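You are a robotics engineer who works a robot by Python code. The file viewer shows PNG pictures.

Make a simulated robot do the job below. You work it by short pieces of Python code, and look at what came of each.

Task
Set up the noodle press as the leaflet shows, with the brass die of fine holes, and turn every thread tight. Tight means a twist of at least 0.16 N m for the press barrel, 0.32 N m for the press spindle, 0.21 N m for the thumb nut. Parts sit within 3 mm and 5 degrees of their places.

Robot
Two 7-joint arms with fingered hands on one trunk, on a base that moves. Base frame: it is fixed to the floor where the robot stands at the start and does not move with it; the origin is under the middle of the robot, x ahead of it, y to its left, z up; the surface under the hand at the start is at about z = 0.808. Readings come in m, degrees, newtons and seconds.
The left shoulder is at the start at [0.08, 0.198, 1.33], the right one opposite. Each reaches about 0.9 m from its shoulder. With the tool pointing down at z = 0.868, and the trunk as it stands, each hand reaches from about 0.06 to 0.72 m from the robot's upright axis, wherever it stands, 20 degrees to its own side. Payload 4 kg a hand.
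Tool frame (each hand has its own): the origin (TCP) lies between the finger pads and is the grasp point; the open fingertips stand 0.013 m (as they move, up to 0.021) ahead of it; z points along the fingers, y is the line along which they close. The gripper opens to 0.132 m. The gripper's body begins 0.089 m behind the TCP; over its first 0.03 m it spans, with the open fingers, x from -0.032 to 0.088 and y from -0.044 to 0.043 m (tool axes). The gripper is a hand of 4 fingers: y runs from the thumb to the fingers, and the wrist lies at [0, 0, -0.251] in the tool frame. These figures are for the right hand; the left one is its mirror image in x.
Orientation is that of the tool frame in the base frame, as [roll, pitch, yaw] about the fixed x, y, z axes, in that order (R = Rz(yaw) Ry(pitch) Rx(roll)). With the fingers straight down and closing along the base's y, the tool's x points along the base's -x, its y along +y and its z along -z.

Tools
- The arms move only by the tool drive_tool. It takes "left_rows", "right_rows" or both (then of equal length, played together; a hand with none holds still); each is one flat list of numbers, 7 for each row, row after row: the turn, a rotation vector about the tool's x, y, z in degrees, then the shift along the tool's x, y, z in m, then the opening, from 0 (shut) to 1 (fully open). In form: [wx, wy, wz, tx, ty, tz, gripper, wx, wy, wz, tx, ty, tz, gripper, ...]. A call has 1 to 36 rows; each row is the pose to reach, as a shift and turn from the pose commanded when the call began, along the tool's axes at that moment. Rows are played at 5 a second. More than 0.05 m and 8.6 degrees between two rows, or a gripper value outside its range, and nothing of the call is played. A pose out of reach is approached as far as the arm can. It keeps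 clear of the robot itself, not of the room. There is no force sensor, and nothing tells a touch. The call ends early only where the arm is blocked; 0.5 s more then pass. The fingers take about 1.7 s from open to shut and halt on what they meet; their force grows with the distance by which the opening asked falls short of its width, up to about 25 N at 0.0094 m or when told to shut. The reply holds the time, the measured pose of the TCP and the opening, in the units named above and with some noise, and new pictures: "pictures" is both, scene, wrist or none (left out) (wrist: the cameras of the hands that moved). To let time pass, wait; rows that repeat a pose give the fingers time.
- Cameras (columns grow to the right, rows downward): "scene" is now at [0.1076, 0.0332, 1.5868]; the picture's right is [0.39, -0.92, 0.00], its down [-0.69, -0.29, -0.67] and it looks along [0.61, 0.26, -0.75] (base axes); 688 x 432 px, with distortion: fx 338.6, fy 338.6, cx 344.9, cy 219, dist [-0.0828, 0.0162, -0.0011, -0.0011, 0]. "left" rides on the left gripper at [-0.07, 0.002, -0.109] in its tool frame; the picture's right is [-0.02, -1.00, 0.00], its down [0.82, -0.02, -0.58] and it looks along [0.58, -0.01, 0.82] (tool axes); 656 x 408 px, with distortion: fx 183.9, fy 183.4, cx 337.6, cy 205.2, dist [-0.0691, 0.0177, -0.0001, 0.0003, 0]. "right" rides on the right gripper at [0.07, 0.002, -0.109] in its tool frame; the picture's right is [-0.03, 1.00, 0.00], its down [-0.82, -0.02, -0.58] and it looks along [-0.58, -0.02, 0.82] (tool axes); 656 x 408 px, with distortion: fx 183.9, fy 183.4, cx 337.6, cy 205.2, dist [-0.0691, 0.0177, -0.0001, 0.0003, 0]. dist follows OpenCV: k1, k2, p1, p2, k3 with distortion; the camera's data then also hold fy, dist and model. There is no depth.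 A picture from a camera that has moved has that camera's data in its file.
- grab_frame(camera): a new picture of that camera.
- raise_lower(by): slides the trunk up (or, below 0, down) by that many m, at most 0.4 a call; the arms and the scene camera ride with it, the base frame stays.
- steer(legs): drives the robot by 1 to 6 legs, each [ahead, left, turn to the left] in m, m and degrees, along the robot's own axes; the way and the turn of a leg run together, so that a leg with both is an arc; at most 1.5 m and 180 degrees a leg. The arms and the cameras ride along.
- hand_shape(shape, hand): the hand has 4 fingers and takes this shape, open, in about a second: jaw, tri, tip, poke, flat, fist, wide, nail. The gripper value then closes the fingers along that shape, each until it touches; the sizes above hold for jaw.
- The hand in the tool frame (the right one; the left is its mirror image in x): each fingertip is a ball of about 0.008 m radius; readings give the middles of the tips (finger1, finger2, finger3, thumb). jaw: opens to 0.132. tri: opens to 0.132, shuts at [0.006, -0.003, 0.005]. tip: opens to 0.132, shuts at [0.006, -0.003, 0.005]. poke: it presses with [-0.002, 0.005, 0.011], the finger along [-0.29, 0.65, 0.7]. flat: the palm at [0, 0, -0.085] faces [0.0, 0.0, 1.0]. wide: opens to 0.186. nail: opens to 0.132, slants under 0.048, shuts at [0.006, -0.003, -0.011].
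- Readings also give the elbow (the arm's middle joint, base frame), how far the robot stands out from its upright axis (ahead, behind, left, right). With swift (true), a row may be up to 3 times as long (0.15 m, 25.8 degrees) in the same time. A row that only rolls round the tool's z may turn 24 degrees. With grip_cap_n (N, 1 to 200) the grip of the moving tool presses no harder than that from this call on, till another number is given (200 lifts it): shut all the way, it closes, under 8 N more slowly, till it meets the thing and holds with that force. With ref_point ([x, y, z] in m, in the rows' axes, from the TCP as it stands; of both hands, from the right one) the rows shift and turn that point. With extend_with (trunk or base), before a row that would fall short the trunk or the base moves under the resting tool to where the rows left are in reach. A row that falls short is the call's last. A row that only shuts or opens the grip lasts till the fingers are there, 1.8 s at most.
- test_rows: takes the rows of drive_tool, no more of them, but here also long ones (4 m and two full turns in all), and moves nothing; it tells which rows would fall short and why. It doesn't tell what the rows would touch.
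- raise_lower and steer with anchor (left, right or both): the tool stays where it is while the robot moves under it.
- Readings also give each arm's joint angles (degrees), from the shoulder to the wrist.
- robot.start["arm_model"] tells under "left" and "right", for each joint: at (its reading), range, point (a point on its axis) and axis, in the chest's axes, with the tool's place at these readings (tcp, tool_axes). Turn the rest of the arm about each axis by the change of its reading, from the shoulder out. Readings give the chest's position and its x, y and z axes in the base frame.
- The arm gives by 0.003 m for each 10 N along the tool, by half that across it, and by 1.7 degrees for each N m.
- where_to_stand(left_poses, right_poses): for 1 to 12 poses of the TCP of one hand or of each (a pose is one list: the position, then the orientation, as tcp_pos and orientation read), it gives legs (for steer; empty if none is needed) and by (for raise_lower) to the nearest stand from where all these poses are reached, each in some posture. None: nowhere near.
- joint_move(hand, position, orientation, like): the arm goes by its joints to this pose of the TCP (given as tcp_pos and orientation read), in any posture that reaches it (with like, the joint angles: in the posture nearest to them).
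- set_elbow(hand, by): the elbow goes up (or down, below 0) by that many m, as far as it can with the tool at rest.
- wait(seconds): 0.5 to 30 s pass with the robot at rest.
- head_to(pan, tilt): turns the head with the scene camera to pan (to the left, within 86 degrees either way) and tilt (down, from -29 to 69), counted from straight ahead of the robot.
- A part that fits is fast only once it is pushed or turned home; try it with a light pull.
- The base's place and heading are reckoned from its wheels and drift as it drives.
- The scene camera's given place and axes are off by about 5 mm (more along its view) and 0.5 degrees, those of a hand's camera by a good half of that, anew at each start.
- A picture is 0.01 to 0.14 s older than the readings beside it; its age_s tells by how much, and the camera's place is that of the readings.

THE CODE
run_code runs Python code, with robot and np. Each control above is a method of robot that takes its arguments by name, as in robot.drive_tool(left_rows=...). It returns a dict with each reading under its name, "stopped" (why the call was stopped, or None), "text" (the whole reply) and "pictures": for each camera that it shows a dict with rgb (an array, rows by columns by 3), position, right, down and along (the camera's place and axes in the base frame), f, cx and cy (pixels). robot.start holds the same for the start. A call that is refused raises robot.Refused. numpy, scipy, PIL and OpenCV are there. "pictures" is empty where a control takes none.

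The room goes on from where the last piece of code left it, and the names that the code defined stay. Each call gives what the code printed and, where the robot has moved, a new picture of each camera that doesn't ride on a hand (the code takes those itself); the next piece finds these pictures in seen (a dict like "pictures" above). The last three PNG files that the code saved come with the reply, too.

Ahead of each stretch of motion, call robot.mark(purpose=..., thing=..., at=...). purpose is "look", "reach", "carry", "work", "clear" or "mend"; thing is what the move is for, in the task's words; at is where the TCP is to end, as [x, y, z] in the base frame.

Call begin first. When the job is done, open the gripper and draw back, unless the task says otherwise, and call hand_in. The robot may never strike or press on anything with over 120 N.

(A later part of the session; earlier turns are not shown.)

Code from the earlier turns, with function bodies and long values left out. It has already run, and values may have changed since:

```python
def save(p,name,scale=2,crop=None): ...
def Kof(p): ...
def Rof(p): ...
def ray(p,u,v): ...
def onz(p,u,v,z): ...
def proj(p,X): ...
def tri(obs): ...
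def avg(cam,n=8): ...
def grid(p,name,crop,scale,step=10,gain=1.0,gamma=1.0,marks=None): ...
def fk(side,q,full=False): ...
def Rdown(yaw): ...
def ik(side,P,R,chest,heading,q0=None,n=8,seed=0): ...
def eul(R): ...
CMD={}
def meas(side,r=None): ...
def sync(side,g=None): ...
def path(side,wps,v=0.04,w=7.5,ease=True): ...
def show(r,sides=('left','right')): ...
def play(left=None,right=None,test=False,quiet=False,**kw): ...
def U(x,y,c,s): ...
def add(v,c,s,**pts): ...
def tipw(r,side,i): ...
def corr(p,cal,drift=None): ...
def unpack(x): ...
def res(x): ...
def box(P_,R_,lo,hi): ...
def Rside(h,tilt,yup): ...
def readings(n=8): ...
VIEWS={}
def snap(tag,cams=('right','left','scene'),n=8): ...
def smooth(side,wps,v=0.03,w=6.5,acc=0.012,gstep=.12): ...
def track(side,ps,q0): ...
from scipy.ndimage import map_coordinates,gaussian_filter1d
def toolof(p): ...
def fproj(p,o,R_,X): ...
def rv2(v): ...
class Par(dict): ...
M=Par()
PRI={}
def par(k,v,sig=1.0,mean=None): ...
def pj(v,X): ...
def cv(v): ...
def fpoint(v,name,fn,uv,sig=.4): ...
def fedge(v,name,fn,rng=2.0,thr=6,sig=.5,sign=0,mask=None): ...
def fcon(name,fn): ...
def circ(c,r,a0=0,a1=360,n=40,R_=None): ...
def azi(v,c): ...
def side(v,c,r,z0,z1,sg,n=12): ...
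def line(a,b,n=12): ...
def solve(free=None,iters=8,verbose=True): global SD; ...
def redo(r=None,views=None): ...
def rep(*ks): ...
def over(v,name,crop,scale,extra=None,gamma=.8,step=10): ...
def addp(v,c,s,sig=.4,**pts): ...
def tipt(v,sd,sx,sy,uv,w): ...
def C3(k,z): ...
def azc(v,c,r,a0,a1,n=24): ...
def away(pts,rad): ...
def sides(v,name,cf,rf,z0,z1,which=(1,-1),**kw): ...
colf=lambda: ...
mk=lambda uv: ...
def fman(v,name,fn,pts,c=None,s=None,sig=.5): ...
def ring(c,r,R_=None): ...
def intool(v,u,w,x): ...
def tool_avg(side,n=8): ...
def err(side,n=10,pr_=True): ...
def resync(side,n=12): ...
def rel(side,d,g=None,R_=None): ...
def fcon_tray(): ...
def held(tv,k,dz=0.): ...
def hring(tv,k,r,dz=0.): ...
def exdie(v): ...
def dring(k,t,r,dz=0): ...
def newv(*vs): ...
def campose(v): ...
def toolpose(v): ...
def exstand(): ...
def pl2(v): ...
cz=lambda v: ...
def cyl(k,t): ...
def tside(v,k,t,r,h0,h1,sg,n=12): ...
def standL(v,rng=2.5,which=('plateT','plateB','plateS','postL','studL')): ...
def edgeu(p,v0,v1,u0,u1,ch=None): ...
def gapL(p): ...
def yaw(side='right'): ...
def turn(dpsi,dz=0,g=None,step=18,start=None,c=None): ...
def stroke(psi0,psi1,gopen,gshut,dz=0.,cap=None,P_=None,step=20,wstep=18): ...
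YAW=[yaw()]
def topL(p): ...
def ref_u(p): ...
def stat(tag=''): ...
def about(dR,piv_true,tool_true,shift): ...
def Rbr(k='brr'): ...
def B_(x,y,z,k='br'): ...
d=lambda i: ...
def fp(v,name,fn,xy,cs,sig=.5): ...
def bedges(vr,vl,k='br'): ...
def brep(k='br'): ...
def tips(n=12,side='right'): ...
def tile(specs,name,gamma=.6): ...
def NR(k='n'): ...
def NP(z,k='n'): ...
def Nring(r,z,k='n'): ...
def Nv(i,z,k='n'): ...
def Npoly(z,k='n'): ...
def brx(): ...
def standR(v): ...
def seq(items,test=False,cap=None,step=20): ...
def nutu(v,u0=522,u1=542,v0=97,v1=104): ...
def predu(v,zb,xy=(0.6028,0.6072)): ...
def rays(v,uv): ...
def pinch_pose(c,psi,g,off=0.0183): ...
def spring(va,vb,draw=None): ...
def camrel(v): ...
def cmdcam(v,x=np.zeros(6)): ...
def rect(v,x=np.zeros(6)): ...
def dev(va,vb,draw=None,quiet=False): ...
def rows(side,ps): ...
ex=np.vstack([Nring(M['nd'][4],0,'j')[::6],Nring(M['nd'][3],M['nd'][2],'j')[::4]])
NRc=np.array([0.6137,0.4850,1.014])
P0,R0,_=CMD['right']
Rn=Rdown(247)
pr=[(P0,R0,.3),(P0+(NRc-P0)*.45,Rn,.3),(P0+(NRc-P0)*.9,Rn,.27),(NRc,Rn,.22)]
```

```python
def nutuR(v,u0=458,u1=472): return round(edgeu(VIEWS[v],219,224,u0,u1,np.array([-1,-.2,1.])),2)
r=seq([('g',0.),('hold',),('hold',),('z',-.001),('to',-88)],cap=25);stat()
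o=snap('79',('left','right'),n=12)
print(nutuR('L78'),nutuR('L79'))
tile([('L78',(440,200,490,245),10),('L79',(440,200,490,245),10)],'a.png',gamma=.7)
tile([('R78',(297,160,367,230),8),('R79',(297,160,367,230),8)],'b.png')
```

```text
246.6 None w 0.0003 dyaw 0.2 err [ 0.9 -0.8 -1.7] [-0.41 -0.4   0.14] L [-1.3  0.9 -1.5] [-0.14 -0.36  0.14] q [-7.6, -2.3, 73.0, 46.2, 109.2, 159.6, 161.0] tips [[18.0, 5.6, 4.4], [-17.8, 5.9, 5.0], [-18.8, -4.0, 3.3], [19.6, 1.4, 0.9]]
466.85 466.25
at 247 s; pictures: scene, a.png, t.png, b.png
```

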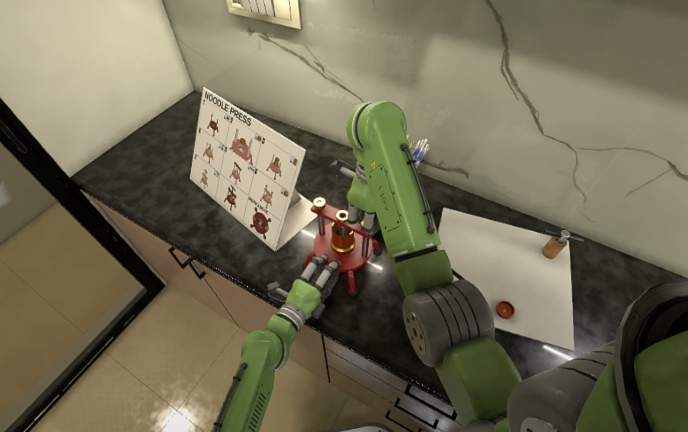

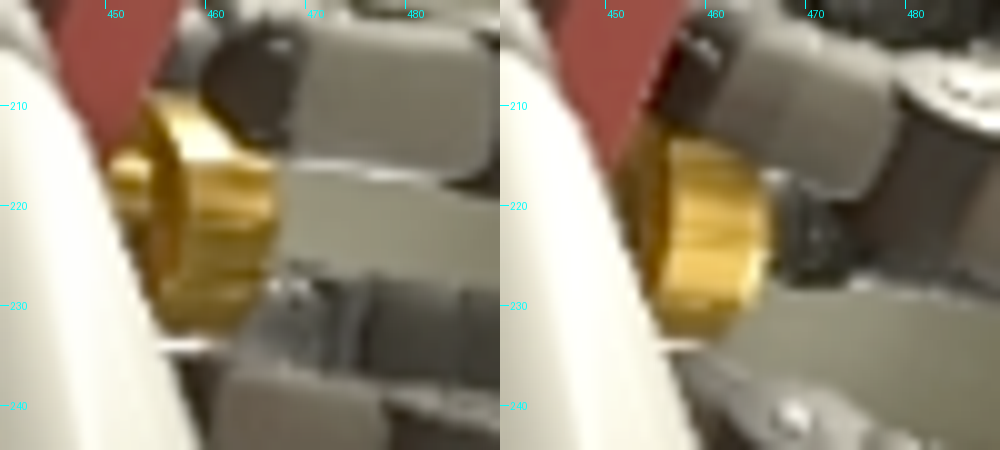

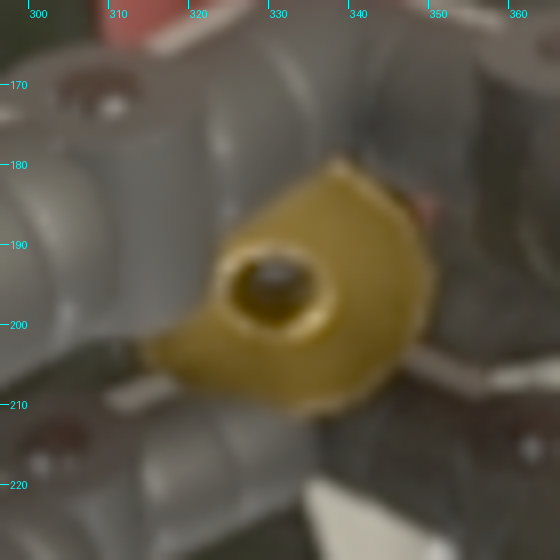

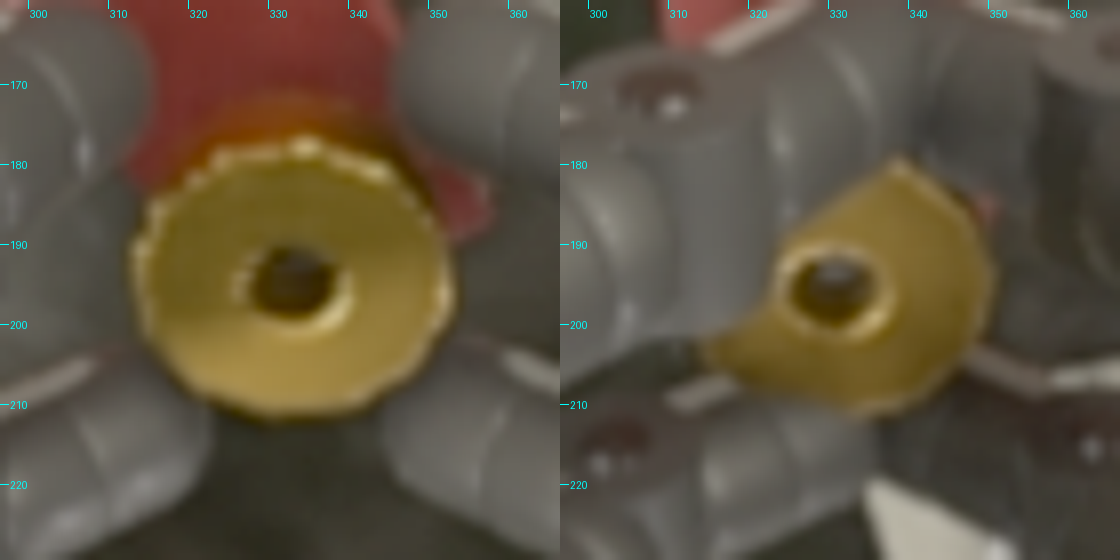

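```python
r=seq([('g',.22),('to',247,23),('d',(0,0,-.001)),('g',0.),('hold',),('to',-88)],cap=18);stat()
o=snap('80',('left','right'),n=12)
print(nutuR('L79'),nutuR('L80'))
tile([('L79',(440,200,490,245),10),('L80',(440,200,490,245),10)],'a.png',gamma=.7)
tile([('R79',(297,160,367,230),8),('R80',(297,160,367,230),8)],'b.png')
```

```text
256.0 None w 0.0003 dyaw -0.1 err [-1.4 -0.9 -3.9] [-0.31 -0.28  0.05] L [-1.3  0.9 -1.5] [-0.14 -0.38  0.09] q [-7.6, -2.5, 72.8, 46.7, 109.3, 159.7, 161.2] tips [[18.2, 3.5, 4.3], [-18.6, 4.2, 5.1], [-17.9, -1.8, 4.1], [20.1, -2.7, 4.4]]
466.25 465.42
at 256 s; pictures: scene, a.png, t.png, b.png
```

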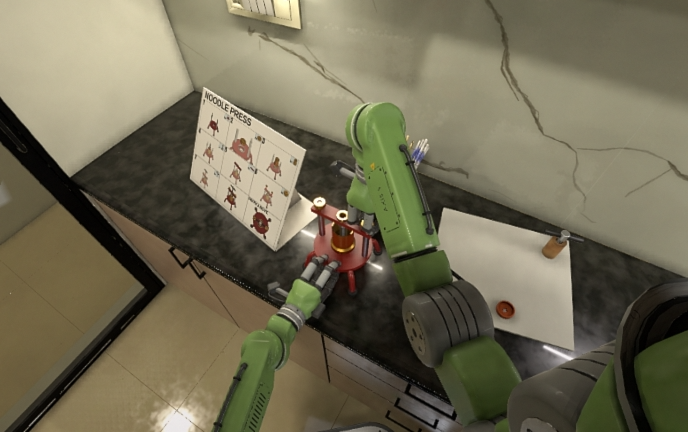

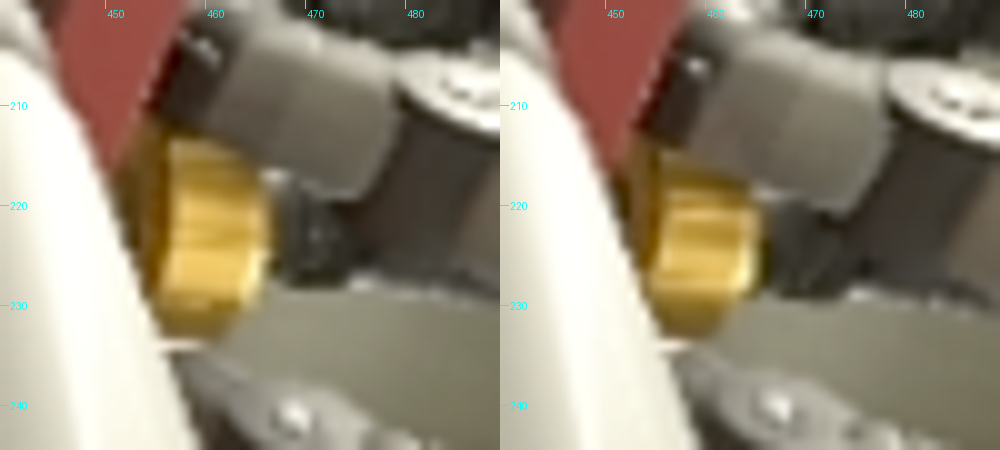

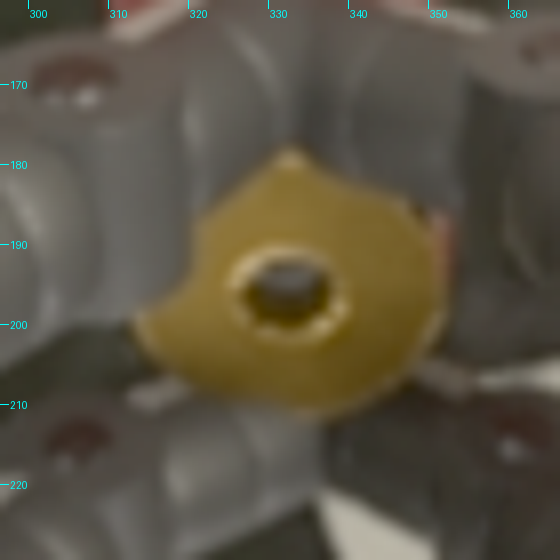

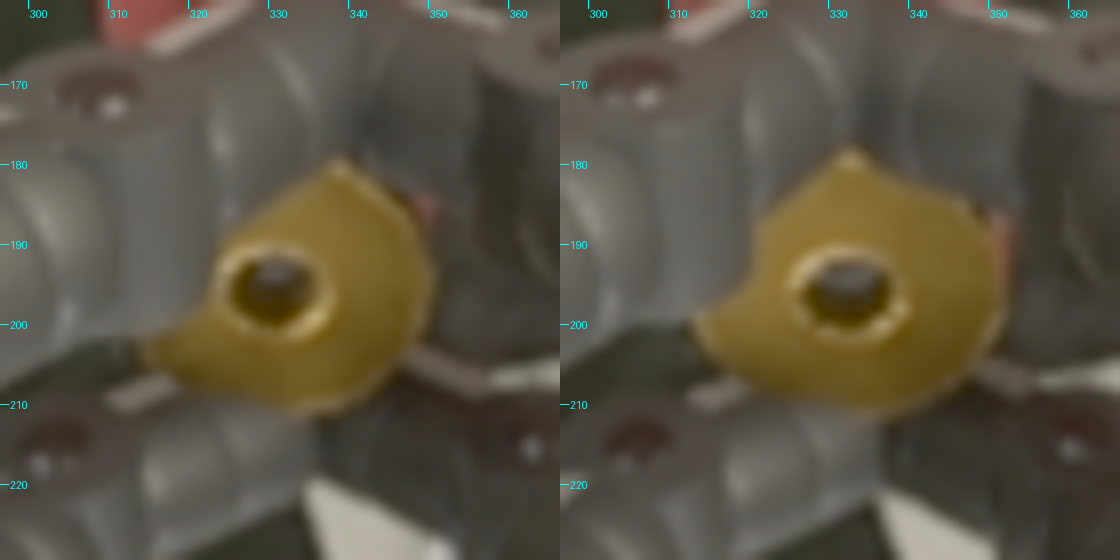

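```python
r=seq([('g',.22),('to',247,23),('d',(0,0,-.0005)),('g',0.),('hold',),('to',-88)],cap=18);stat()
o=snap('81',('left','right'),n=12)
print(nutuR('L80'),nutuR('L81'))
tile([('L80',(440,200,490,245),10),('L81',(440,200,490,245),10)],'a.png',gamma=.7)
tile([('R80',(307,170,357,220),10),('R81',(307,170,357,220),10),('R50',(307,170,357,220),10)],'b.png')
```

```text
265.4 None w 0.0003 dyaw -0.3 err [ 0.   0.3 -2.6] [-0.29 -0.08 -0.39] L [-1.3  0.7 -1.5] [-0.08 -0.36  0.08] q [-7.6, -2.9, 74.3, 44.8, 111.3, 157.6, 163.5] tips [[17.8, 5.9, 5.2], [-17.7, 2.0, 3.7], [-17.7, -3.7, 5.0], [19.5, -0.5, 2.0]]
465.42 464.28
at 265 s; pictures: scene, a.png, t.png, b.png
```

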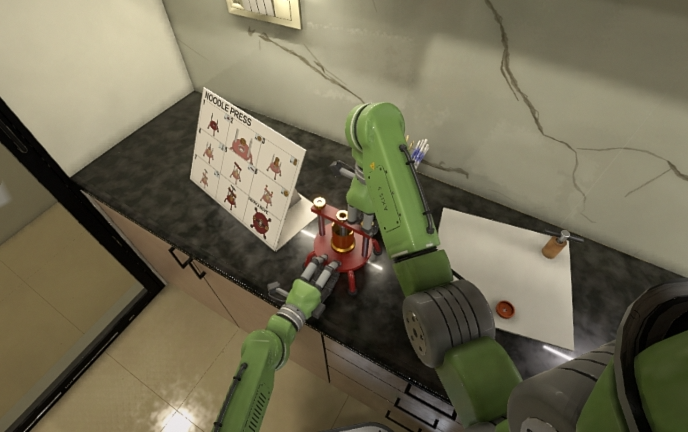

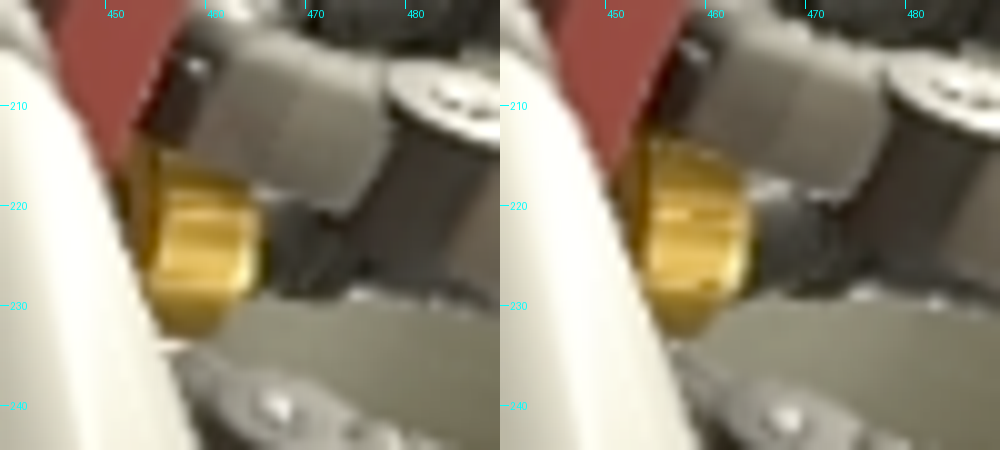

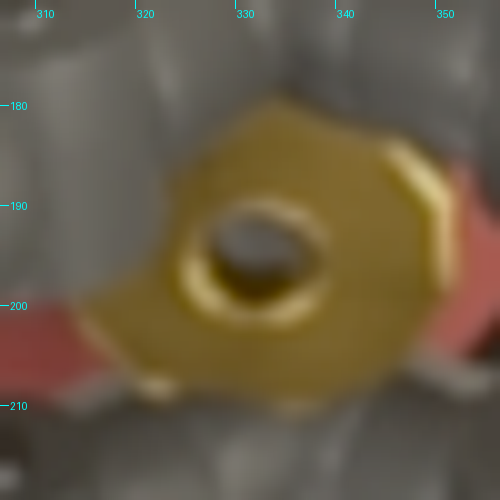

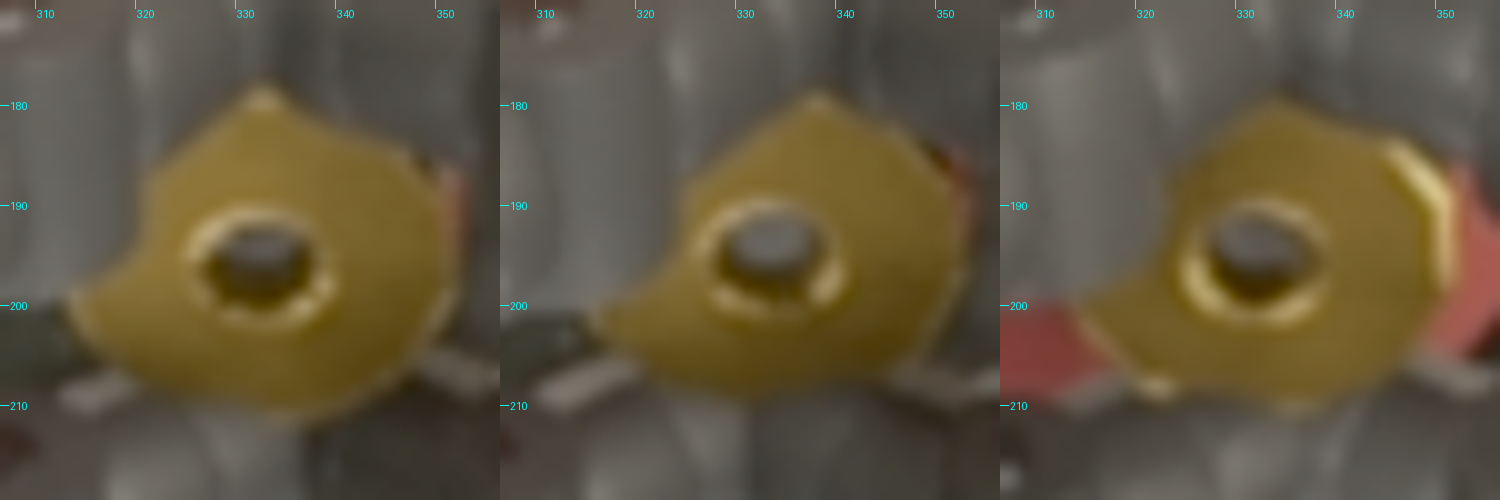

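```python
r=seq([('g',.22),('to',247,23),('d',(0,0,-.0008)),('g',0.),('hold',),('to',-88)],cap=18);stat()
o=snap('82',('left','right'),n=12)
print(nutuR('L81'),nutuR('L82'),CMD['right'][0])
tile([('L81',(440,200,490,245),10),('L82',(440,200,490,245),10)],'a.png',gamma=.7)
tile([('R81',(307,170,357,220),10),('R82',(307,170,357,220),10),('R54',(307,170,357,220),10)],'b.png')
def preduR(zb):
    uv=pj('L74',ring(np.r_[M['sR'],zb+0.0164],0.0142));uv=uv[(uv[:,0]>uv[:,0].mean())&(uv[:,1]>215)&(uv[:,1]<228)];i=np.argsort(uv[:,1]);return np.interp(221.5,uv[i,1],uv[i,0])
print([round(preduR(z),2) for z in (0.9985,0.9931)])
```

```text
274.7 None w 0.0003 dyaw -0.1 err [-0.6 -0.7 -2.8] [-0.26 -0.02 -0.07] L [-1.3  0.9 -1.4] [-0.14 -0.37  0.09] q [-7.5, -2.9, 73.6, 45.5, 111.2, 157.7, 163.0] tips [[18.5, 4.9, 4.7], [-18.1, -0.3, 2.1], [-18.1, -5.8, 4.7], [19.5, -0.5, 2.0]]
464.28 463.13 [0.6137 0.485  1.0107]
[np.float64(467.4), np.float64(462.33)]
at 275 s; pictures: scene, a.png, t.png, b.png
```

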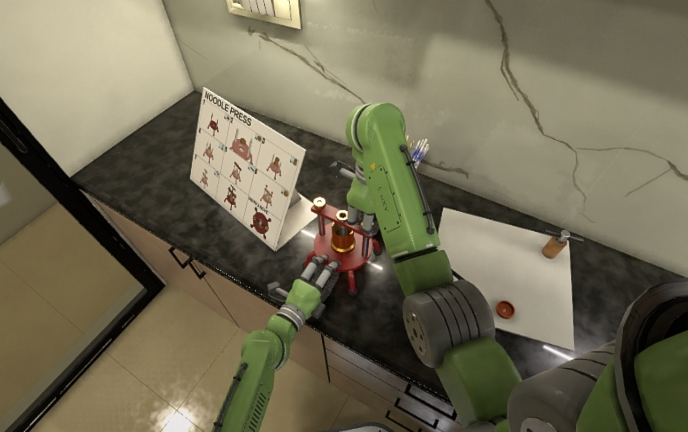

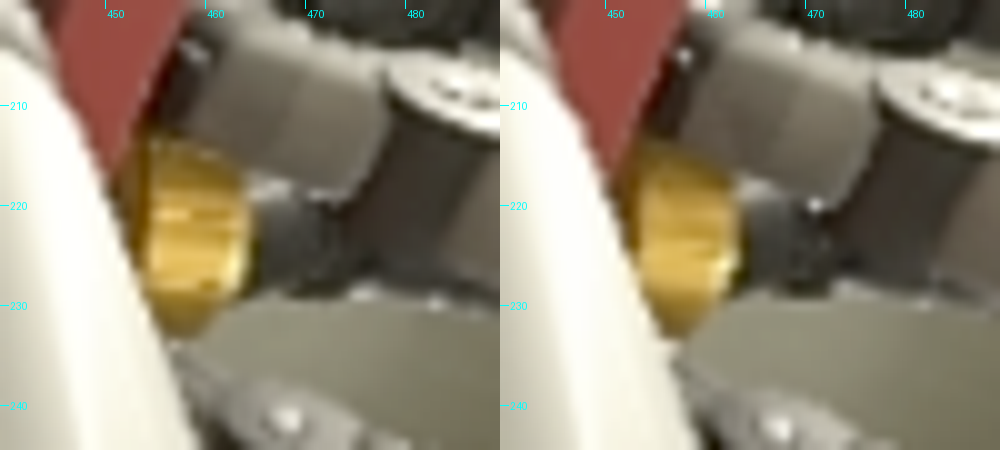

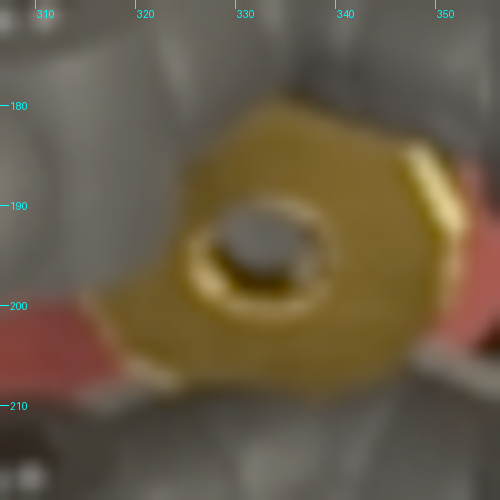

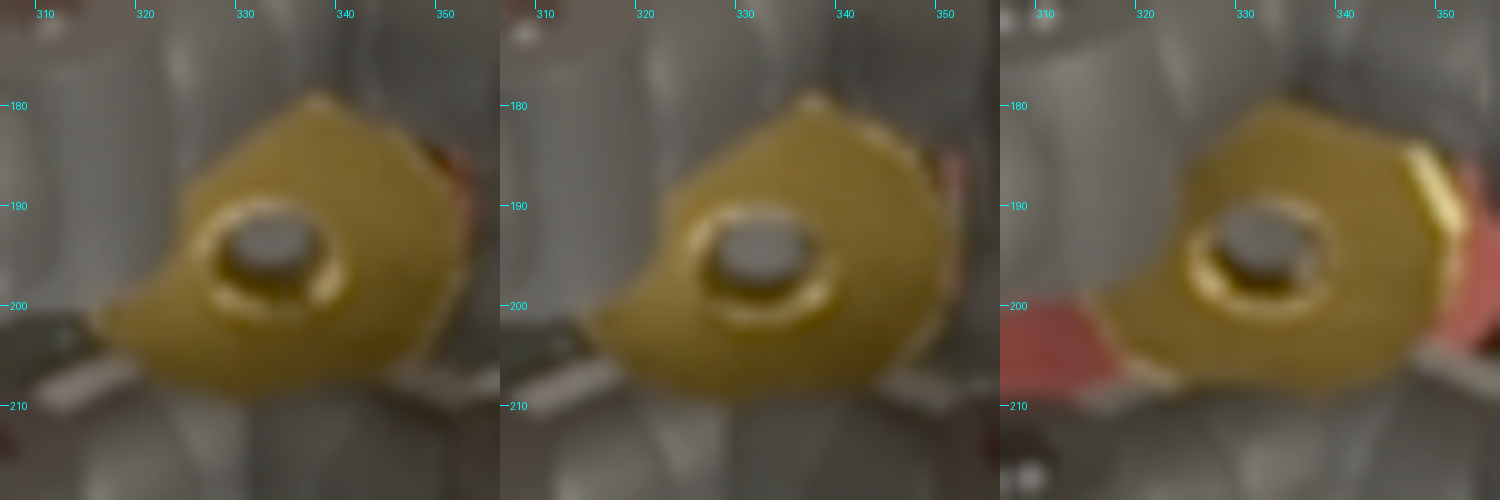

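```python
r=seq([('g',.22),('to',247,23),('d',(0,0,-.0003)),('g',0.),('hold',),('to',115)],cap=18);stat()
o=snap('83',('left','right'),n=12)
r=seq([('to',70,15)]);stat()
o=snap('84',('left','right'),n=12)
tile([('L83',(440,200,490,245),10),('L84',(440,200,490,245),10)],'a.png',gamma=.7)
tile([('R83',(307,170,357,220),12),('R84',(307,170,357,220),12)],'b.png')
```

```text
282.2 None w 0.0003 dyaw -0.1 err [-2.  -0.2 -1.7] [-0.23  0.   -0.18] L [-1.3  0.7 -1.4] [-0.06 -0.37  0.01] q [-7.6, -4.8, 80.2, 38.2, 118.0, 150.1, -33.2] tips [[18.1, 3.7, 4.6], [-17.8, 2.3, 2.4], [-18.3, -4.4, 4.3], [20.4, -1.6, 2.3]]
 283.4 None w 0.0003 dyaw 0.1 err [-1.4  1.3 -3.1] [-0.13 -0.09  0.04] L [-1.3  0.7 -1.4] [-0.07 -0.36  0.01] q [-7.6, -4.6, 79.5, 39.1, 117.4, 150.7, 11.1] tips [[18.8, 4.9, 5.0], [-17.4, 1.1, 2.9], [-18.3, -4.4, 4.3], [19.4, -1.3, 1.5]]
at 283 s; pictures: scene, a.png, t.png, b.png
```

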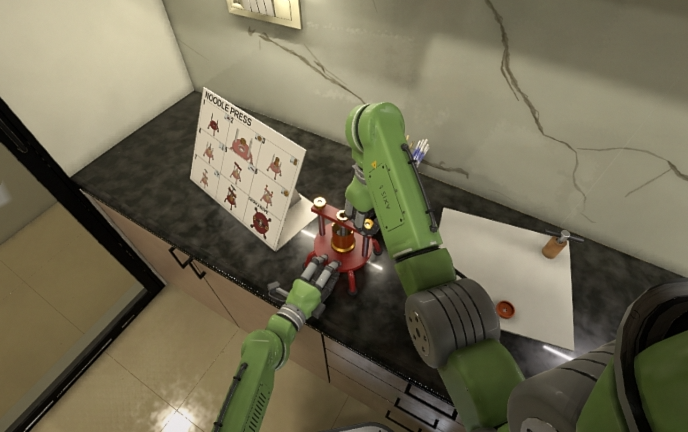

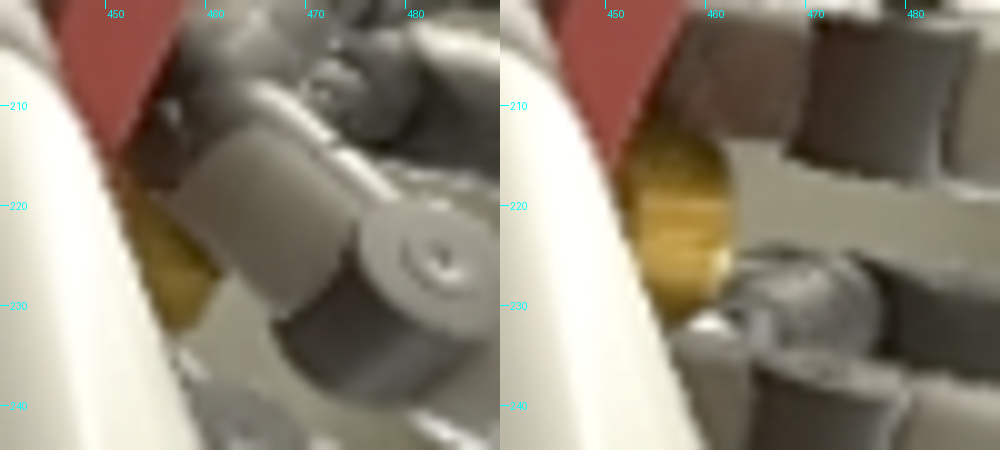

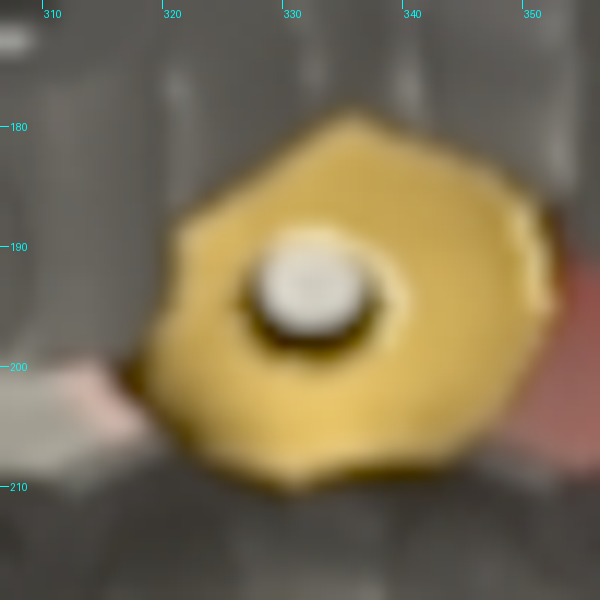

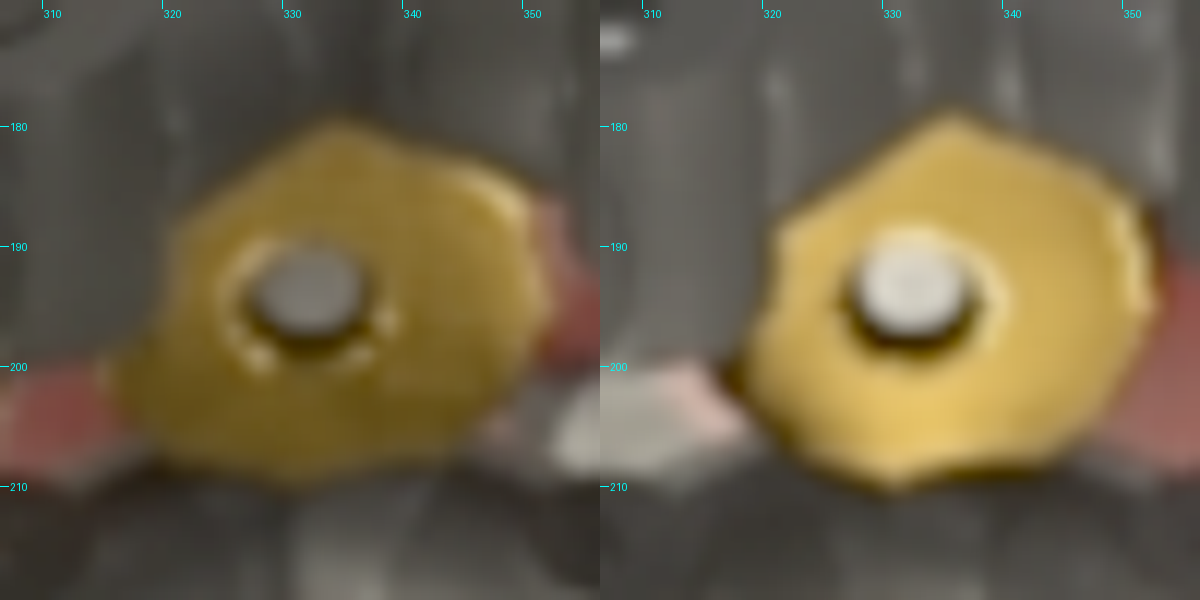

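```python
r=seq([('to',25,15)]);stat()
o=snap('85',('left','right'),n=12)
tile([('L84',(440,200,490,245),10),('L85',(440,200,490,245),10)],'a.png',gamma=.7)
tile([('R84',(307,170,357,220),12),('R85',(307,170,357,220),12)],'b.png')
```

```text
284.5 None w 0.0003 dyaw 0.1 err [-0.2  0.2 -1.1] [-0.04 -0.09  0.15] L [-1.3  0.7 -1.4] [-0.07 -0.38 -0.  ] q [-7.4, -4.8, 79.9, 38.6, 118.0, 150.1, 56.5] tips [[17.4, 3.4, 4.5], [-18.7, 6.1, 5.0], [-17.9, 0.5, 2.9], [20.1, -2.3, 0.9]]
at 284 s; pictures: scene, a.png, t.png, b.png
```

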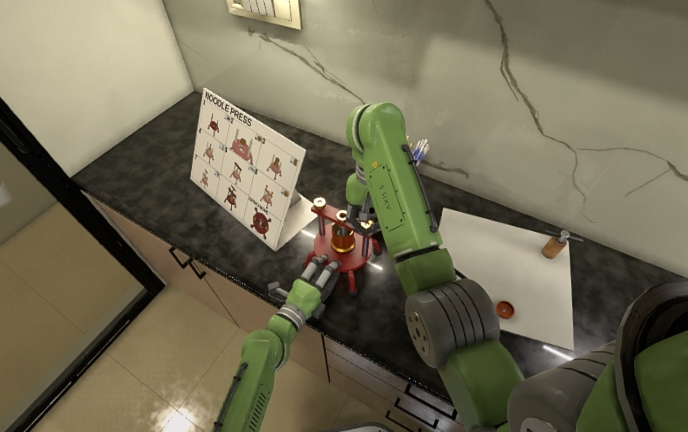

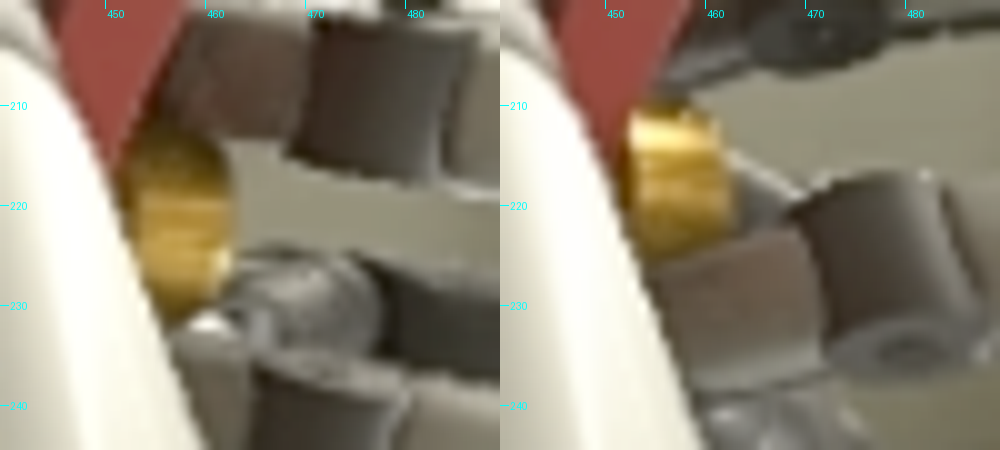

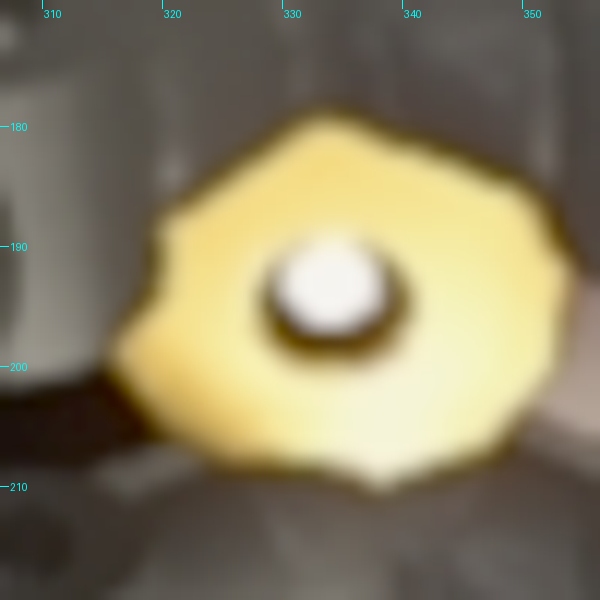

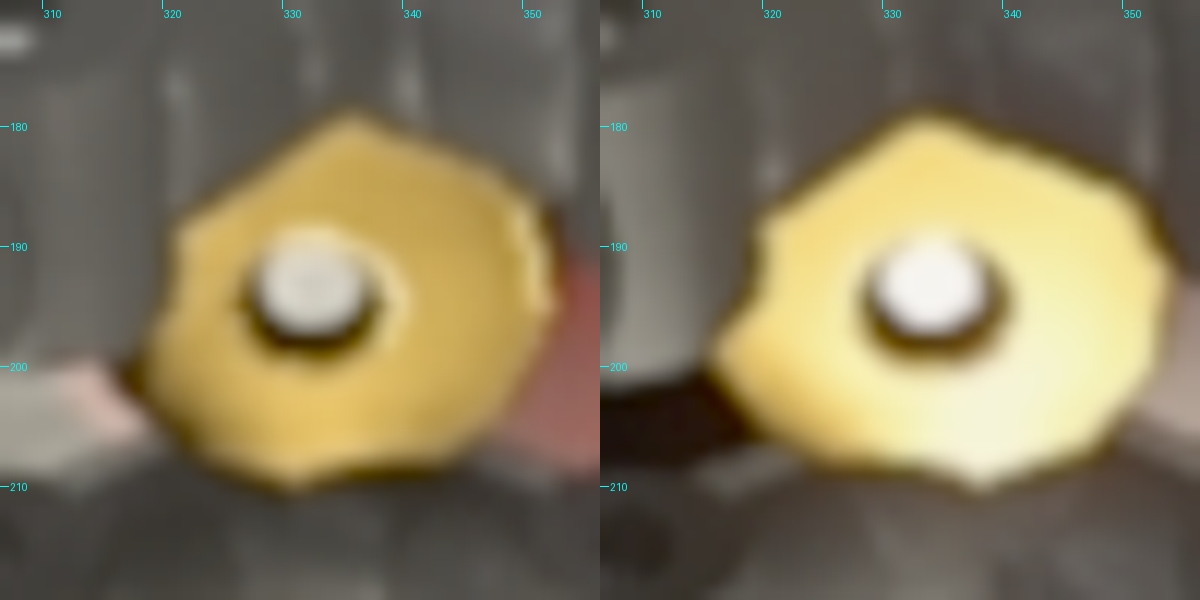

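```python
NRc=CMD['right'][0].copy();NRc[2]=1.0108
T=pinch_pose(NRc,17,.3)
robot.mark(purpose='work',thing='thumb nut',at=[float(x) for x in T[0].round(4)])
P0,R0,_=CMD['right']
pr=[(P0,R0,.32)]+[(P0+(T[0]-P0)*f,Rdown(25-8*f),.32) for f in (.35,.8,1.)]
r=play(right=pr,quiet=True);YAW[0]=17;stat()
o=snap('86',('left','right'),n=16)
tile([('R86',(277,130,397,230),7),('L86',(435,185,495,245),11)],'b.png')
```

```text
286.4 None w 0.0435 dyaw -0.2 err [ 1.   0.6 -2. ] [-0.25 -0.17 -0.01] L [-1.3  0.7 -1.4] [-0.07 -0.36  0.04] q [-6.1, 0.4, 75.1, 38.3, 117.6, 150.4, 63.0] tips [[18.7, 28.8, 4.5], [-18.1, 30.1, 4.7], [-17.5, -29.2, 5.3], [17.6, -30.0, 5.5]]
at 286 s; pictures: scene, t.png, b.png
```

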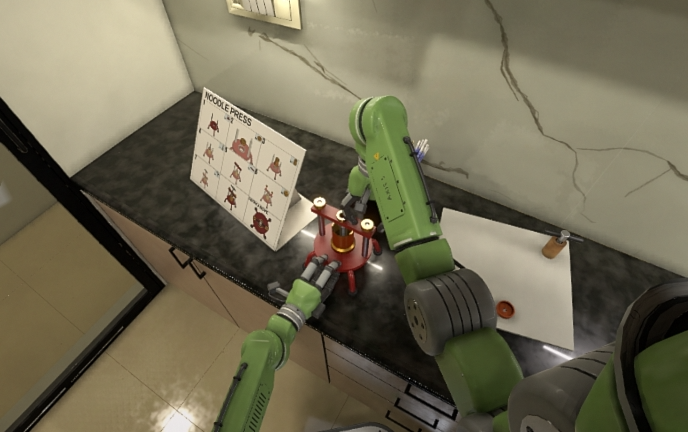

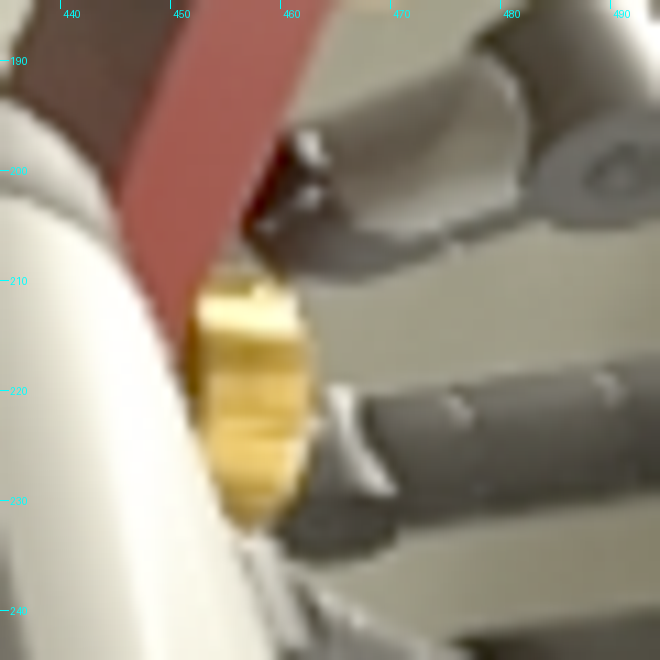

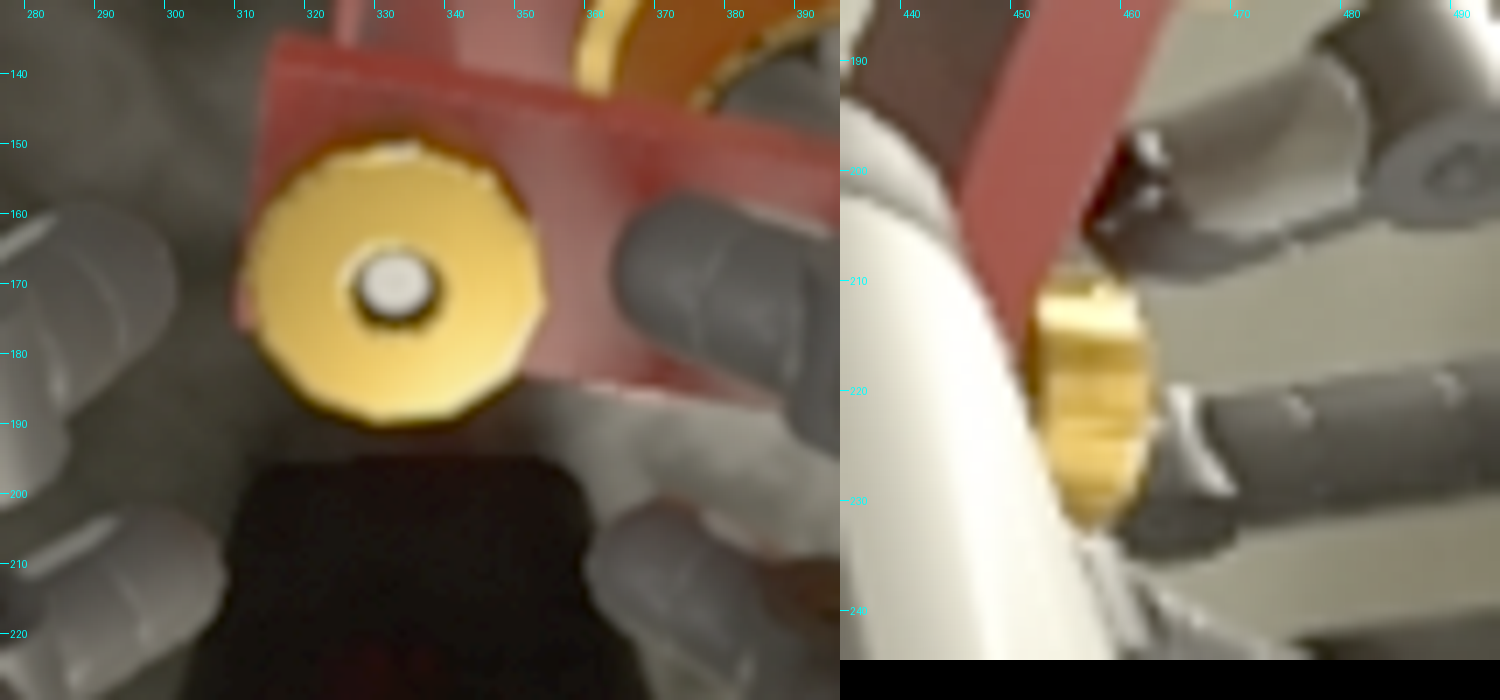

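```python
OFF=0.0176
a=pinch_pose(NRc,17,0.,OFF)
pr=[(a[0],a[1],.26),a]+[a]*4
r=play(right=pr,quiet=True,grip_cap_n=25);stat()
o=snap('87',('right','left'),n=16)
pr=[pinch_pose(NRc,17-3*k,0.,OFF) for k in range(1,5)]
r=play(right=pr,quiet=True);YAW[0]=5;stat()
o=snap('88',('right','left'),n=16)
tile([('R87',(297,140,367,200),10),('R88',(297,140,367,200),10)],'a.png')
tile([('L87',(440,200,480,240),14),('L88',(440,200,480,240),14)],'b.png')
dev('R86','R87');dev('R86','R88');
```

```text
290.0 None w 0.0143 dyaw 0.0 err [ 0.2  0.2 -3.3] [-0.26 -0.2  -0.01] L [-1.3  0.7 -1.4] [-0.06 -0.34  0.07] q [-6.3, 0.1, 75.2, 38.5, 117.4, 150.4, 63.1] tips [[18.0, 18.9, 3.6], [-18.1, 5.7, 3.8], [-17.3, -4.1, 4.4], [17.8, -17.4, 4.0]]
 291.1 None w 0.0143 dyaw 0.7 err [ 0.3 -0.4 -1.2] [-0.23 -0.23  0.75] L [-1.4  0.8 -1.5] [-0.13 -0.37  0.13] q [-6.0, -0.6, 75.9, 38.7, 117.0, 150.9, 73.8] tips [[18.0, 18.9, 3.6], [-18.1, 5.7, 3.8], [-17.3, -4.1, 4.4], [17.4, -17.0, 3.7]]
R86 R87 n 521 inl 462 deg [-0.091  0.012 -0.1  ] +- 0.005 mm [ 0.56 -0.46 -0.99]
R86 R88 n 303 inl 225 deg [-0.168  0.111  0.777] +- 0.007 mm [ 0.36 -0.15 -1.2 ]
at 291 s; pictures: scene, a.png, t.png, b.png
```

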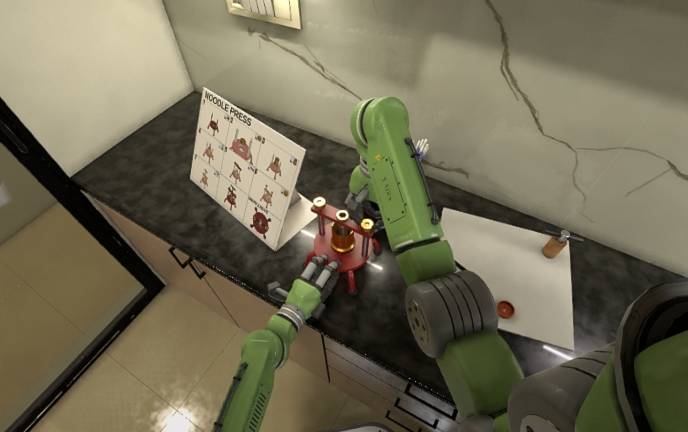

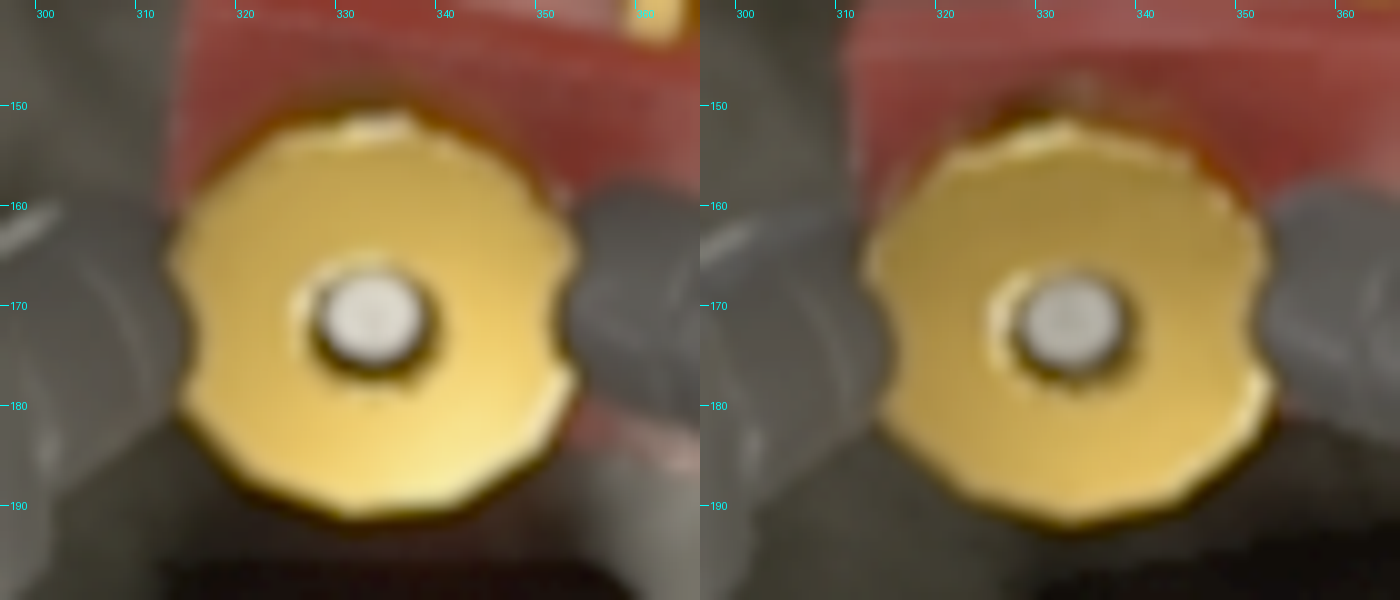

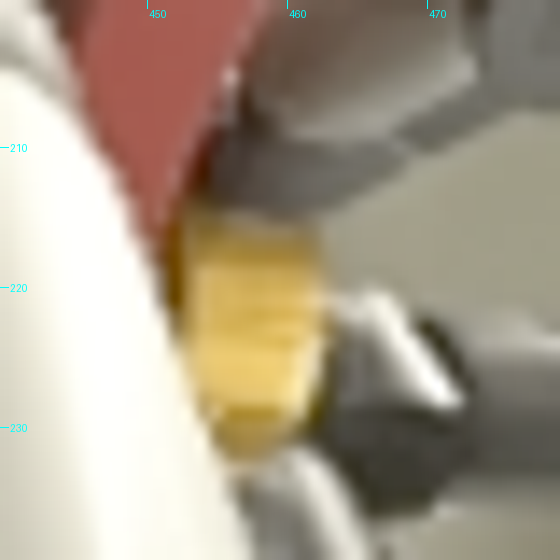

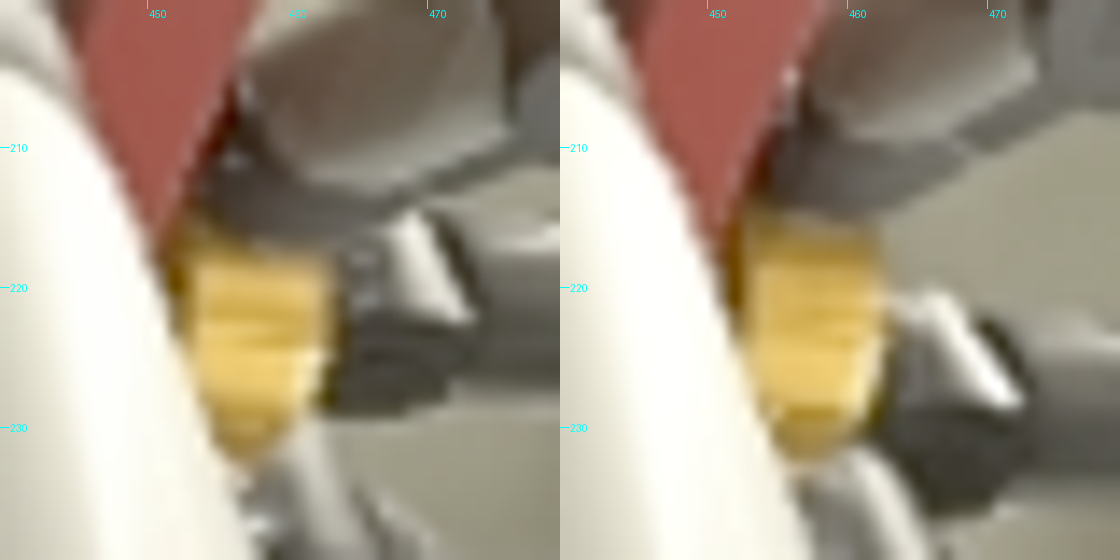

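```python
robot.mark(purpose='clear',thing='thumb nut',at=[float(x) for x in (CMD['right'][0]+[0,0,.04]).round(4)])
r=seq([('g',.36)]);stat()
o=snap('89',('right','left','scene'),n=16)
spring('R88','R89');dev('R89','R88');dev('R86','R89')
def phase(v,uv,z=1.0095,skip=35):
    o,dd=rays(v,[uv]);X=o+dd[0]*(z-o[2])/dd[0,2]
    im=VIEWS[v]['rgb'].astype(float);ch=im[...,0]+im[...,1]*.5-im[...,2]*.5
    P_,Rt=toolpose(v);h=np.degrees(np.arctan2(-Rt[1,0],-Rt[0,0]))
    angs=h+np.arange(-(90-skip),90-skip+.1,2.);rr=np.arange(.011,.017,.00002);out=[]
    for a in angs:
        Q=X+rr[:,None]*np.array([np.cos(np.radians(a)),np.sin(np.radians(a)),0]);q=pj(v,Q);pr_=map_coordinates(ch,[q[:,1],q[:,0]],order=3)
        g=gaussian_filter1d(pr_,14,order=1);out.append(rr[g.argmin()])
    out=np.array(out);A=np.c_[np.ones(len(angs)),np.cos(np.radians(angs)),np.sin(np.radians(angs)),np.cos(np.radians(12*angs)),np.sin(np.radians(12*angs))]
    co=np.linalg.lstsq(A,out,rcond=None)[0];print(v,'amp',round(np.hypot(co[3],co[4])*1000,2),'vertex at',round(np.degrees(np.arctan2(co[4],co[3]))/12%30,1))
for v in ('R86','R87','R88','R89'): phase(v,(333.3,171))
for v in ('R62','R63','R64','R66'): phase(v,(334,171))
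phase('R61',(333.5,192));phase('R65',(336,165.5))
tile([('R86',(297,140,367,200),10),('R89',(297,140,367,200),10)],'a.png')
tile([('R62',(297,140,367,200),10),('R66',(297,140,367,200),10)],'b.png')
```

```text
293.3 None w 0.0481 dyaw 0.2 err [-0.  -0.  -1.9] [-0.2  -0.2   0.15] L [-1.3  0.8 -1.5] [-0.14 -0.38  0.1 ] q [-5.9, -0.5, 75.8, 38.7, 117.1, 151.0, 74.0] tips [[17.8, 31.5, 5.4], [-17.9, 31.5, 5.1], [-18.0, -30.3, 5.4], [18.1, -31.6, 4.7]]
R88 R89 n 515 inl 404 rot deg [ 0.076  0.086 -0.641] +- 0.002 mm [-0.    0.5   0.84] -> twist N m 0.377
R89 R88 n 547 inl 464 deg [-0.069 -0.109  0.641] +- 0.005 mm [-0.08 -0.55 -0.83]
R86 R89 n 297 inl 218 deg [-0.112  0.23   0.14 ] +- 0.008 mm [ 0.44  0.39 -0.51]
R86 amp 0.2 vertex at 6.4
R87 amp 0.17 vertex at 8.9
R88 amp 0.15 vertex at 5.1
R89 amp 0.17 vertex at 2.7
R62 amp 0.39 vertex at 4.8
R63 amp 0.23 vertex at 4.3
R64 amp 0.1 vertex at 3.5
R66 amp 0.19 vertex at 5.7
R61 amp 0.2 vertex at 4.6
R65 amp 0.17 vertex at 0.7
at 293 s; pictures: scene, a.png, t.png, b.png
```

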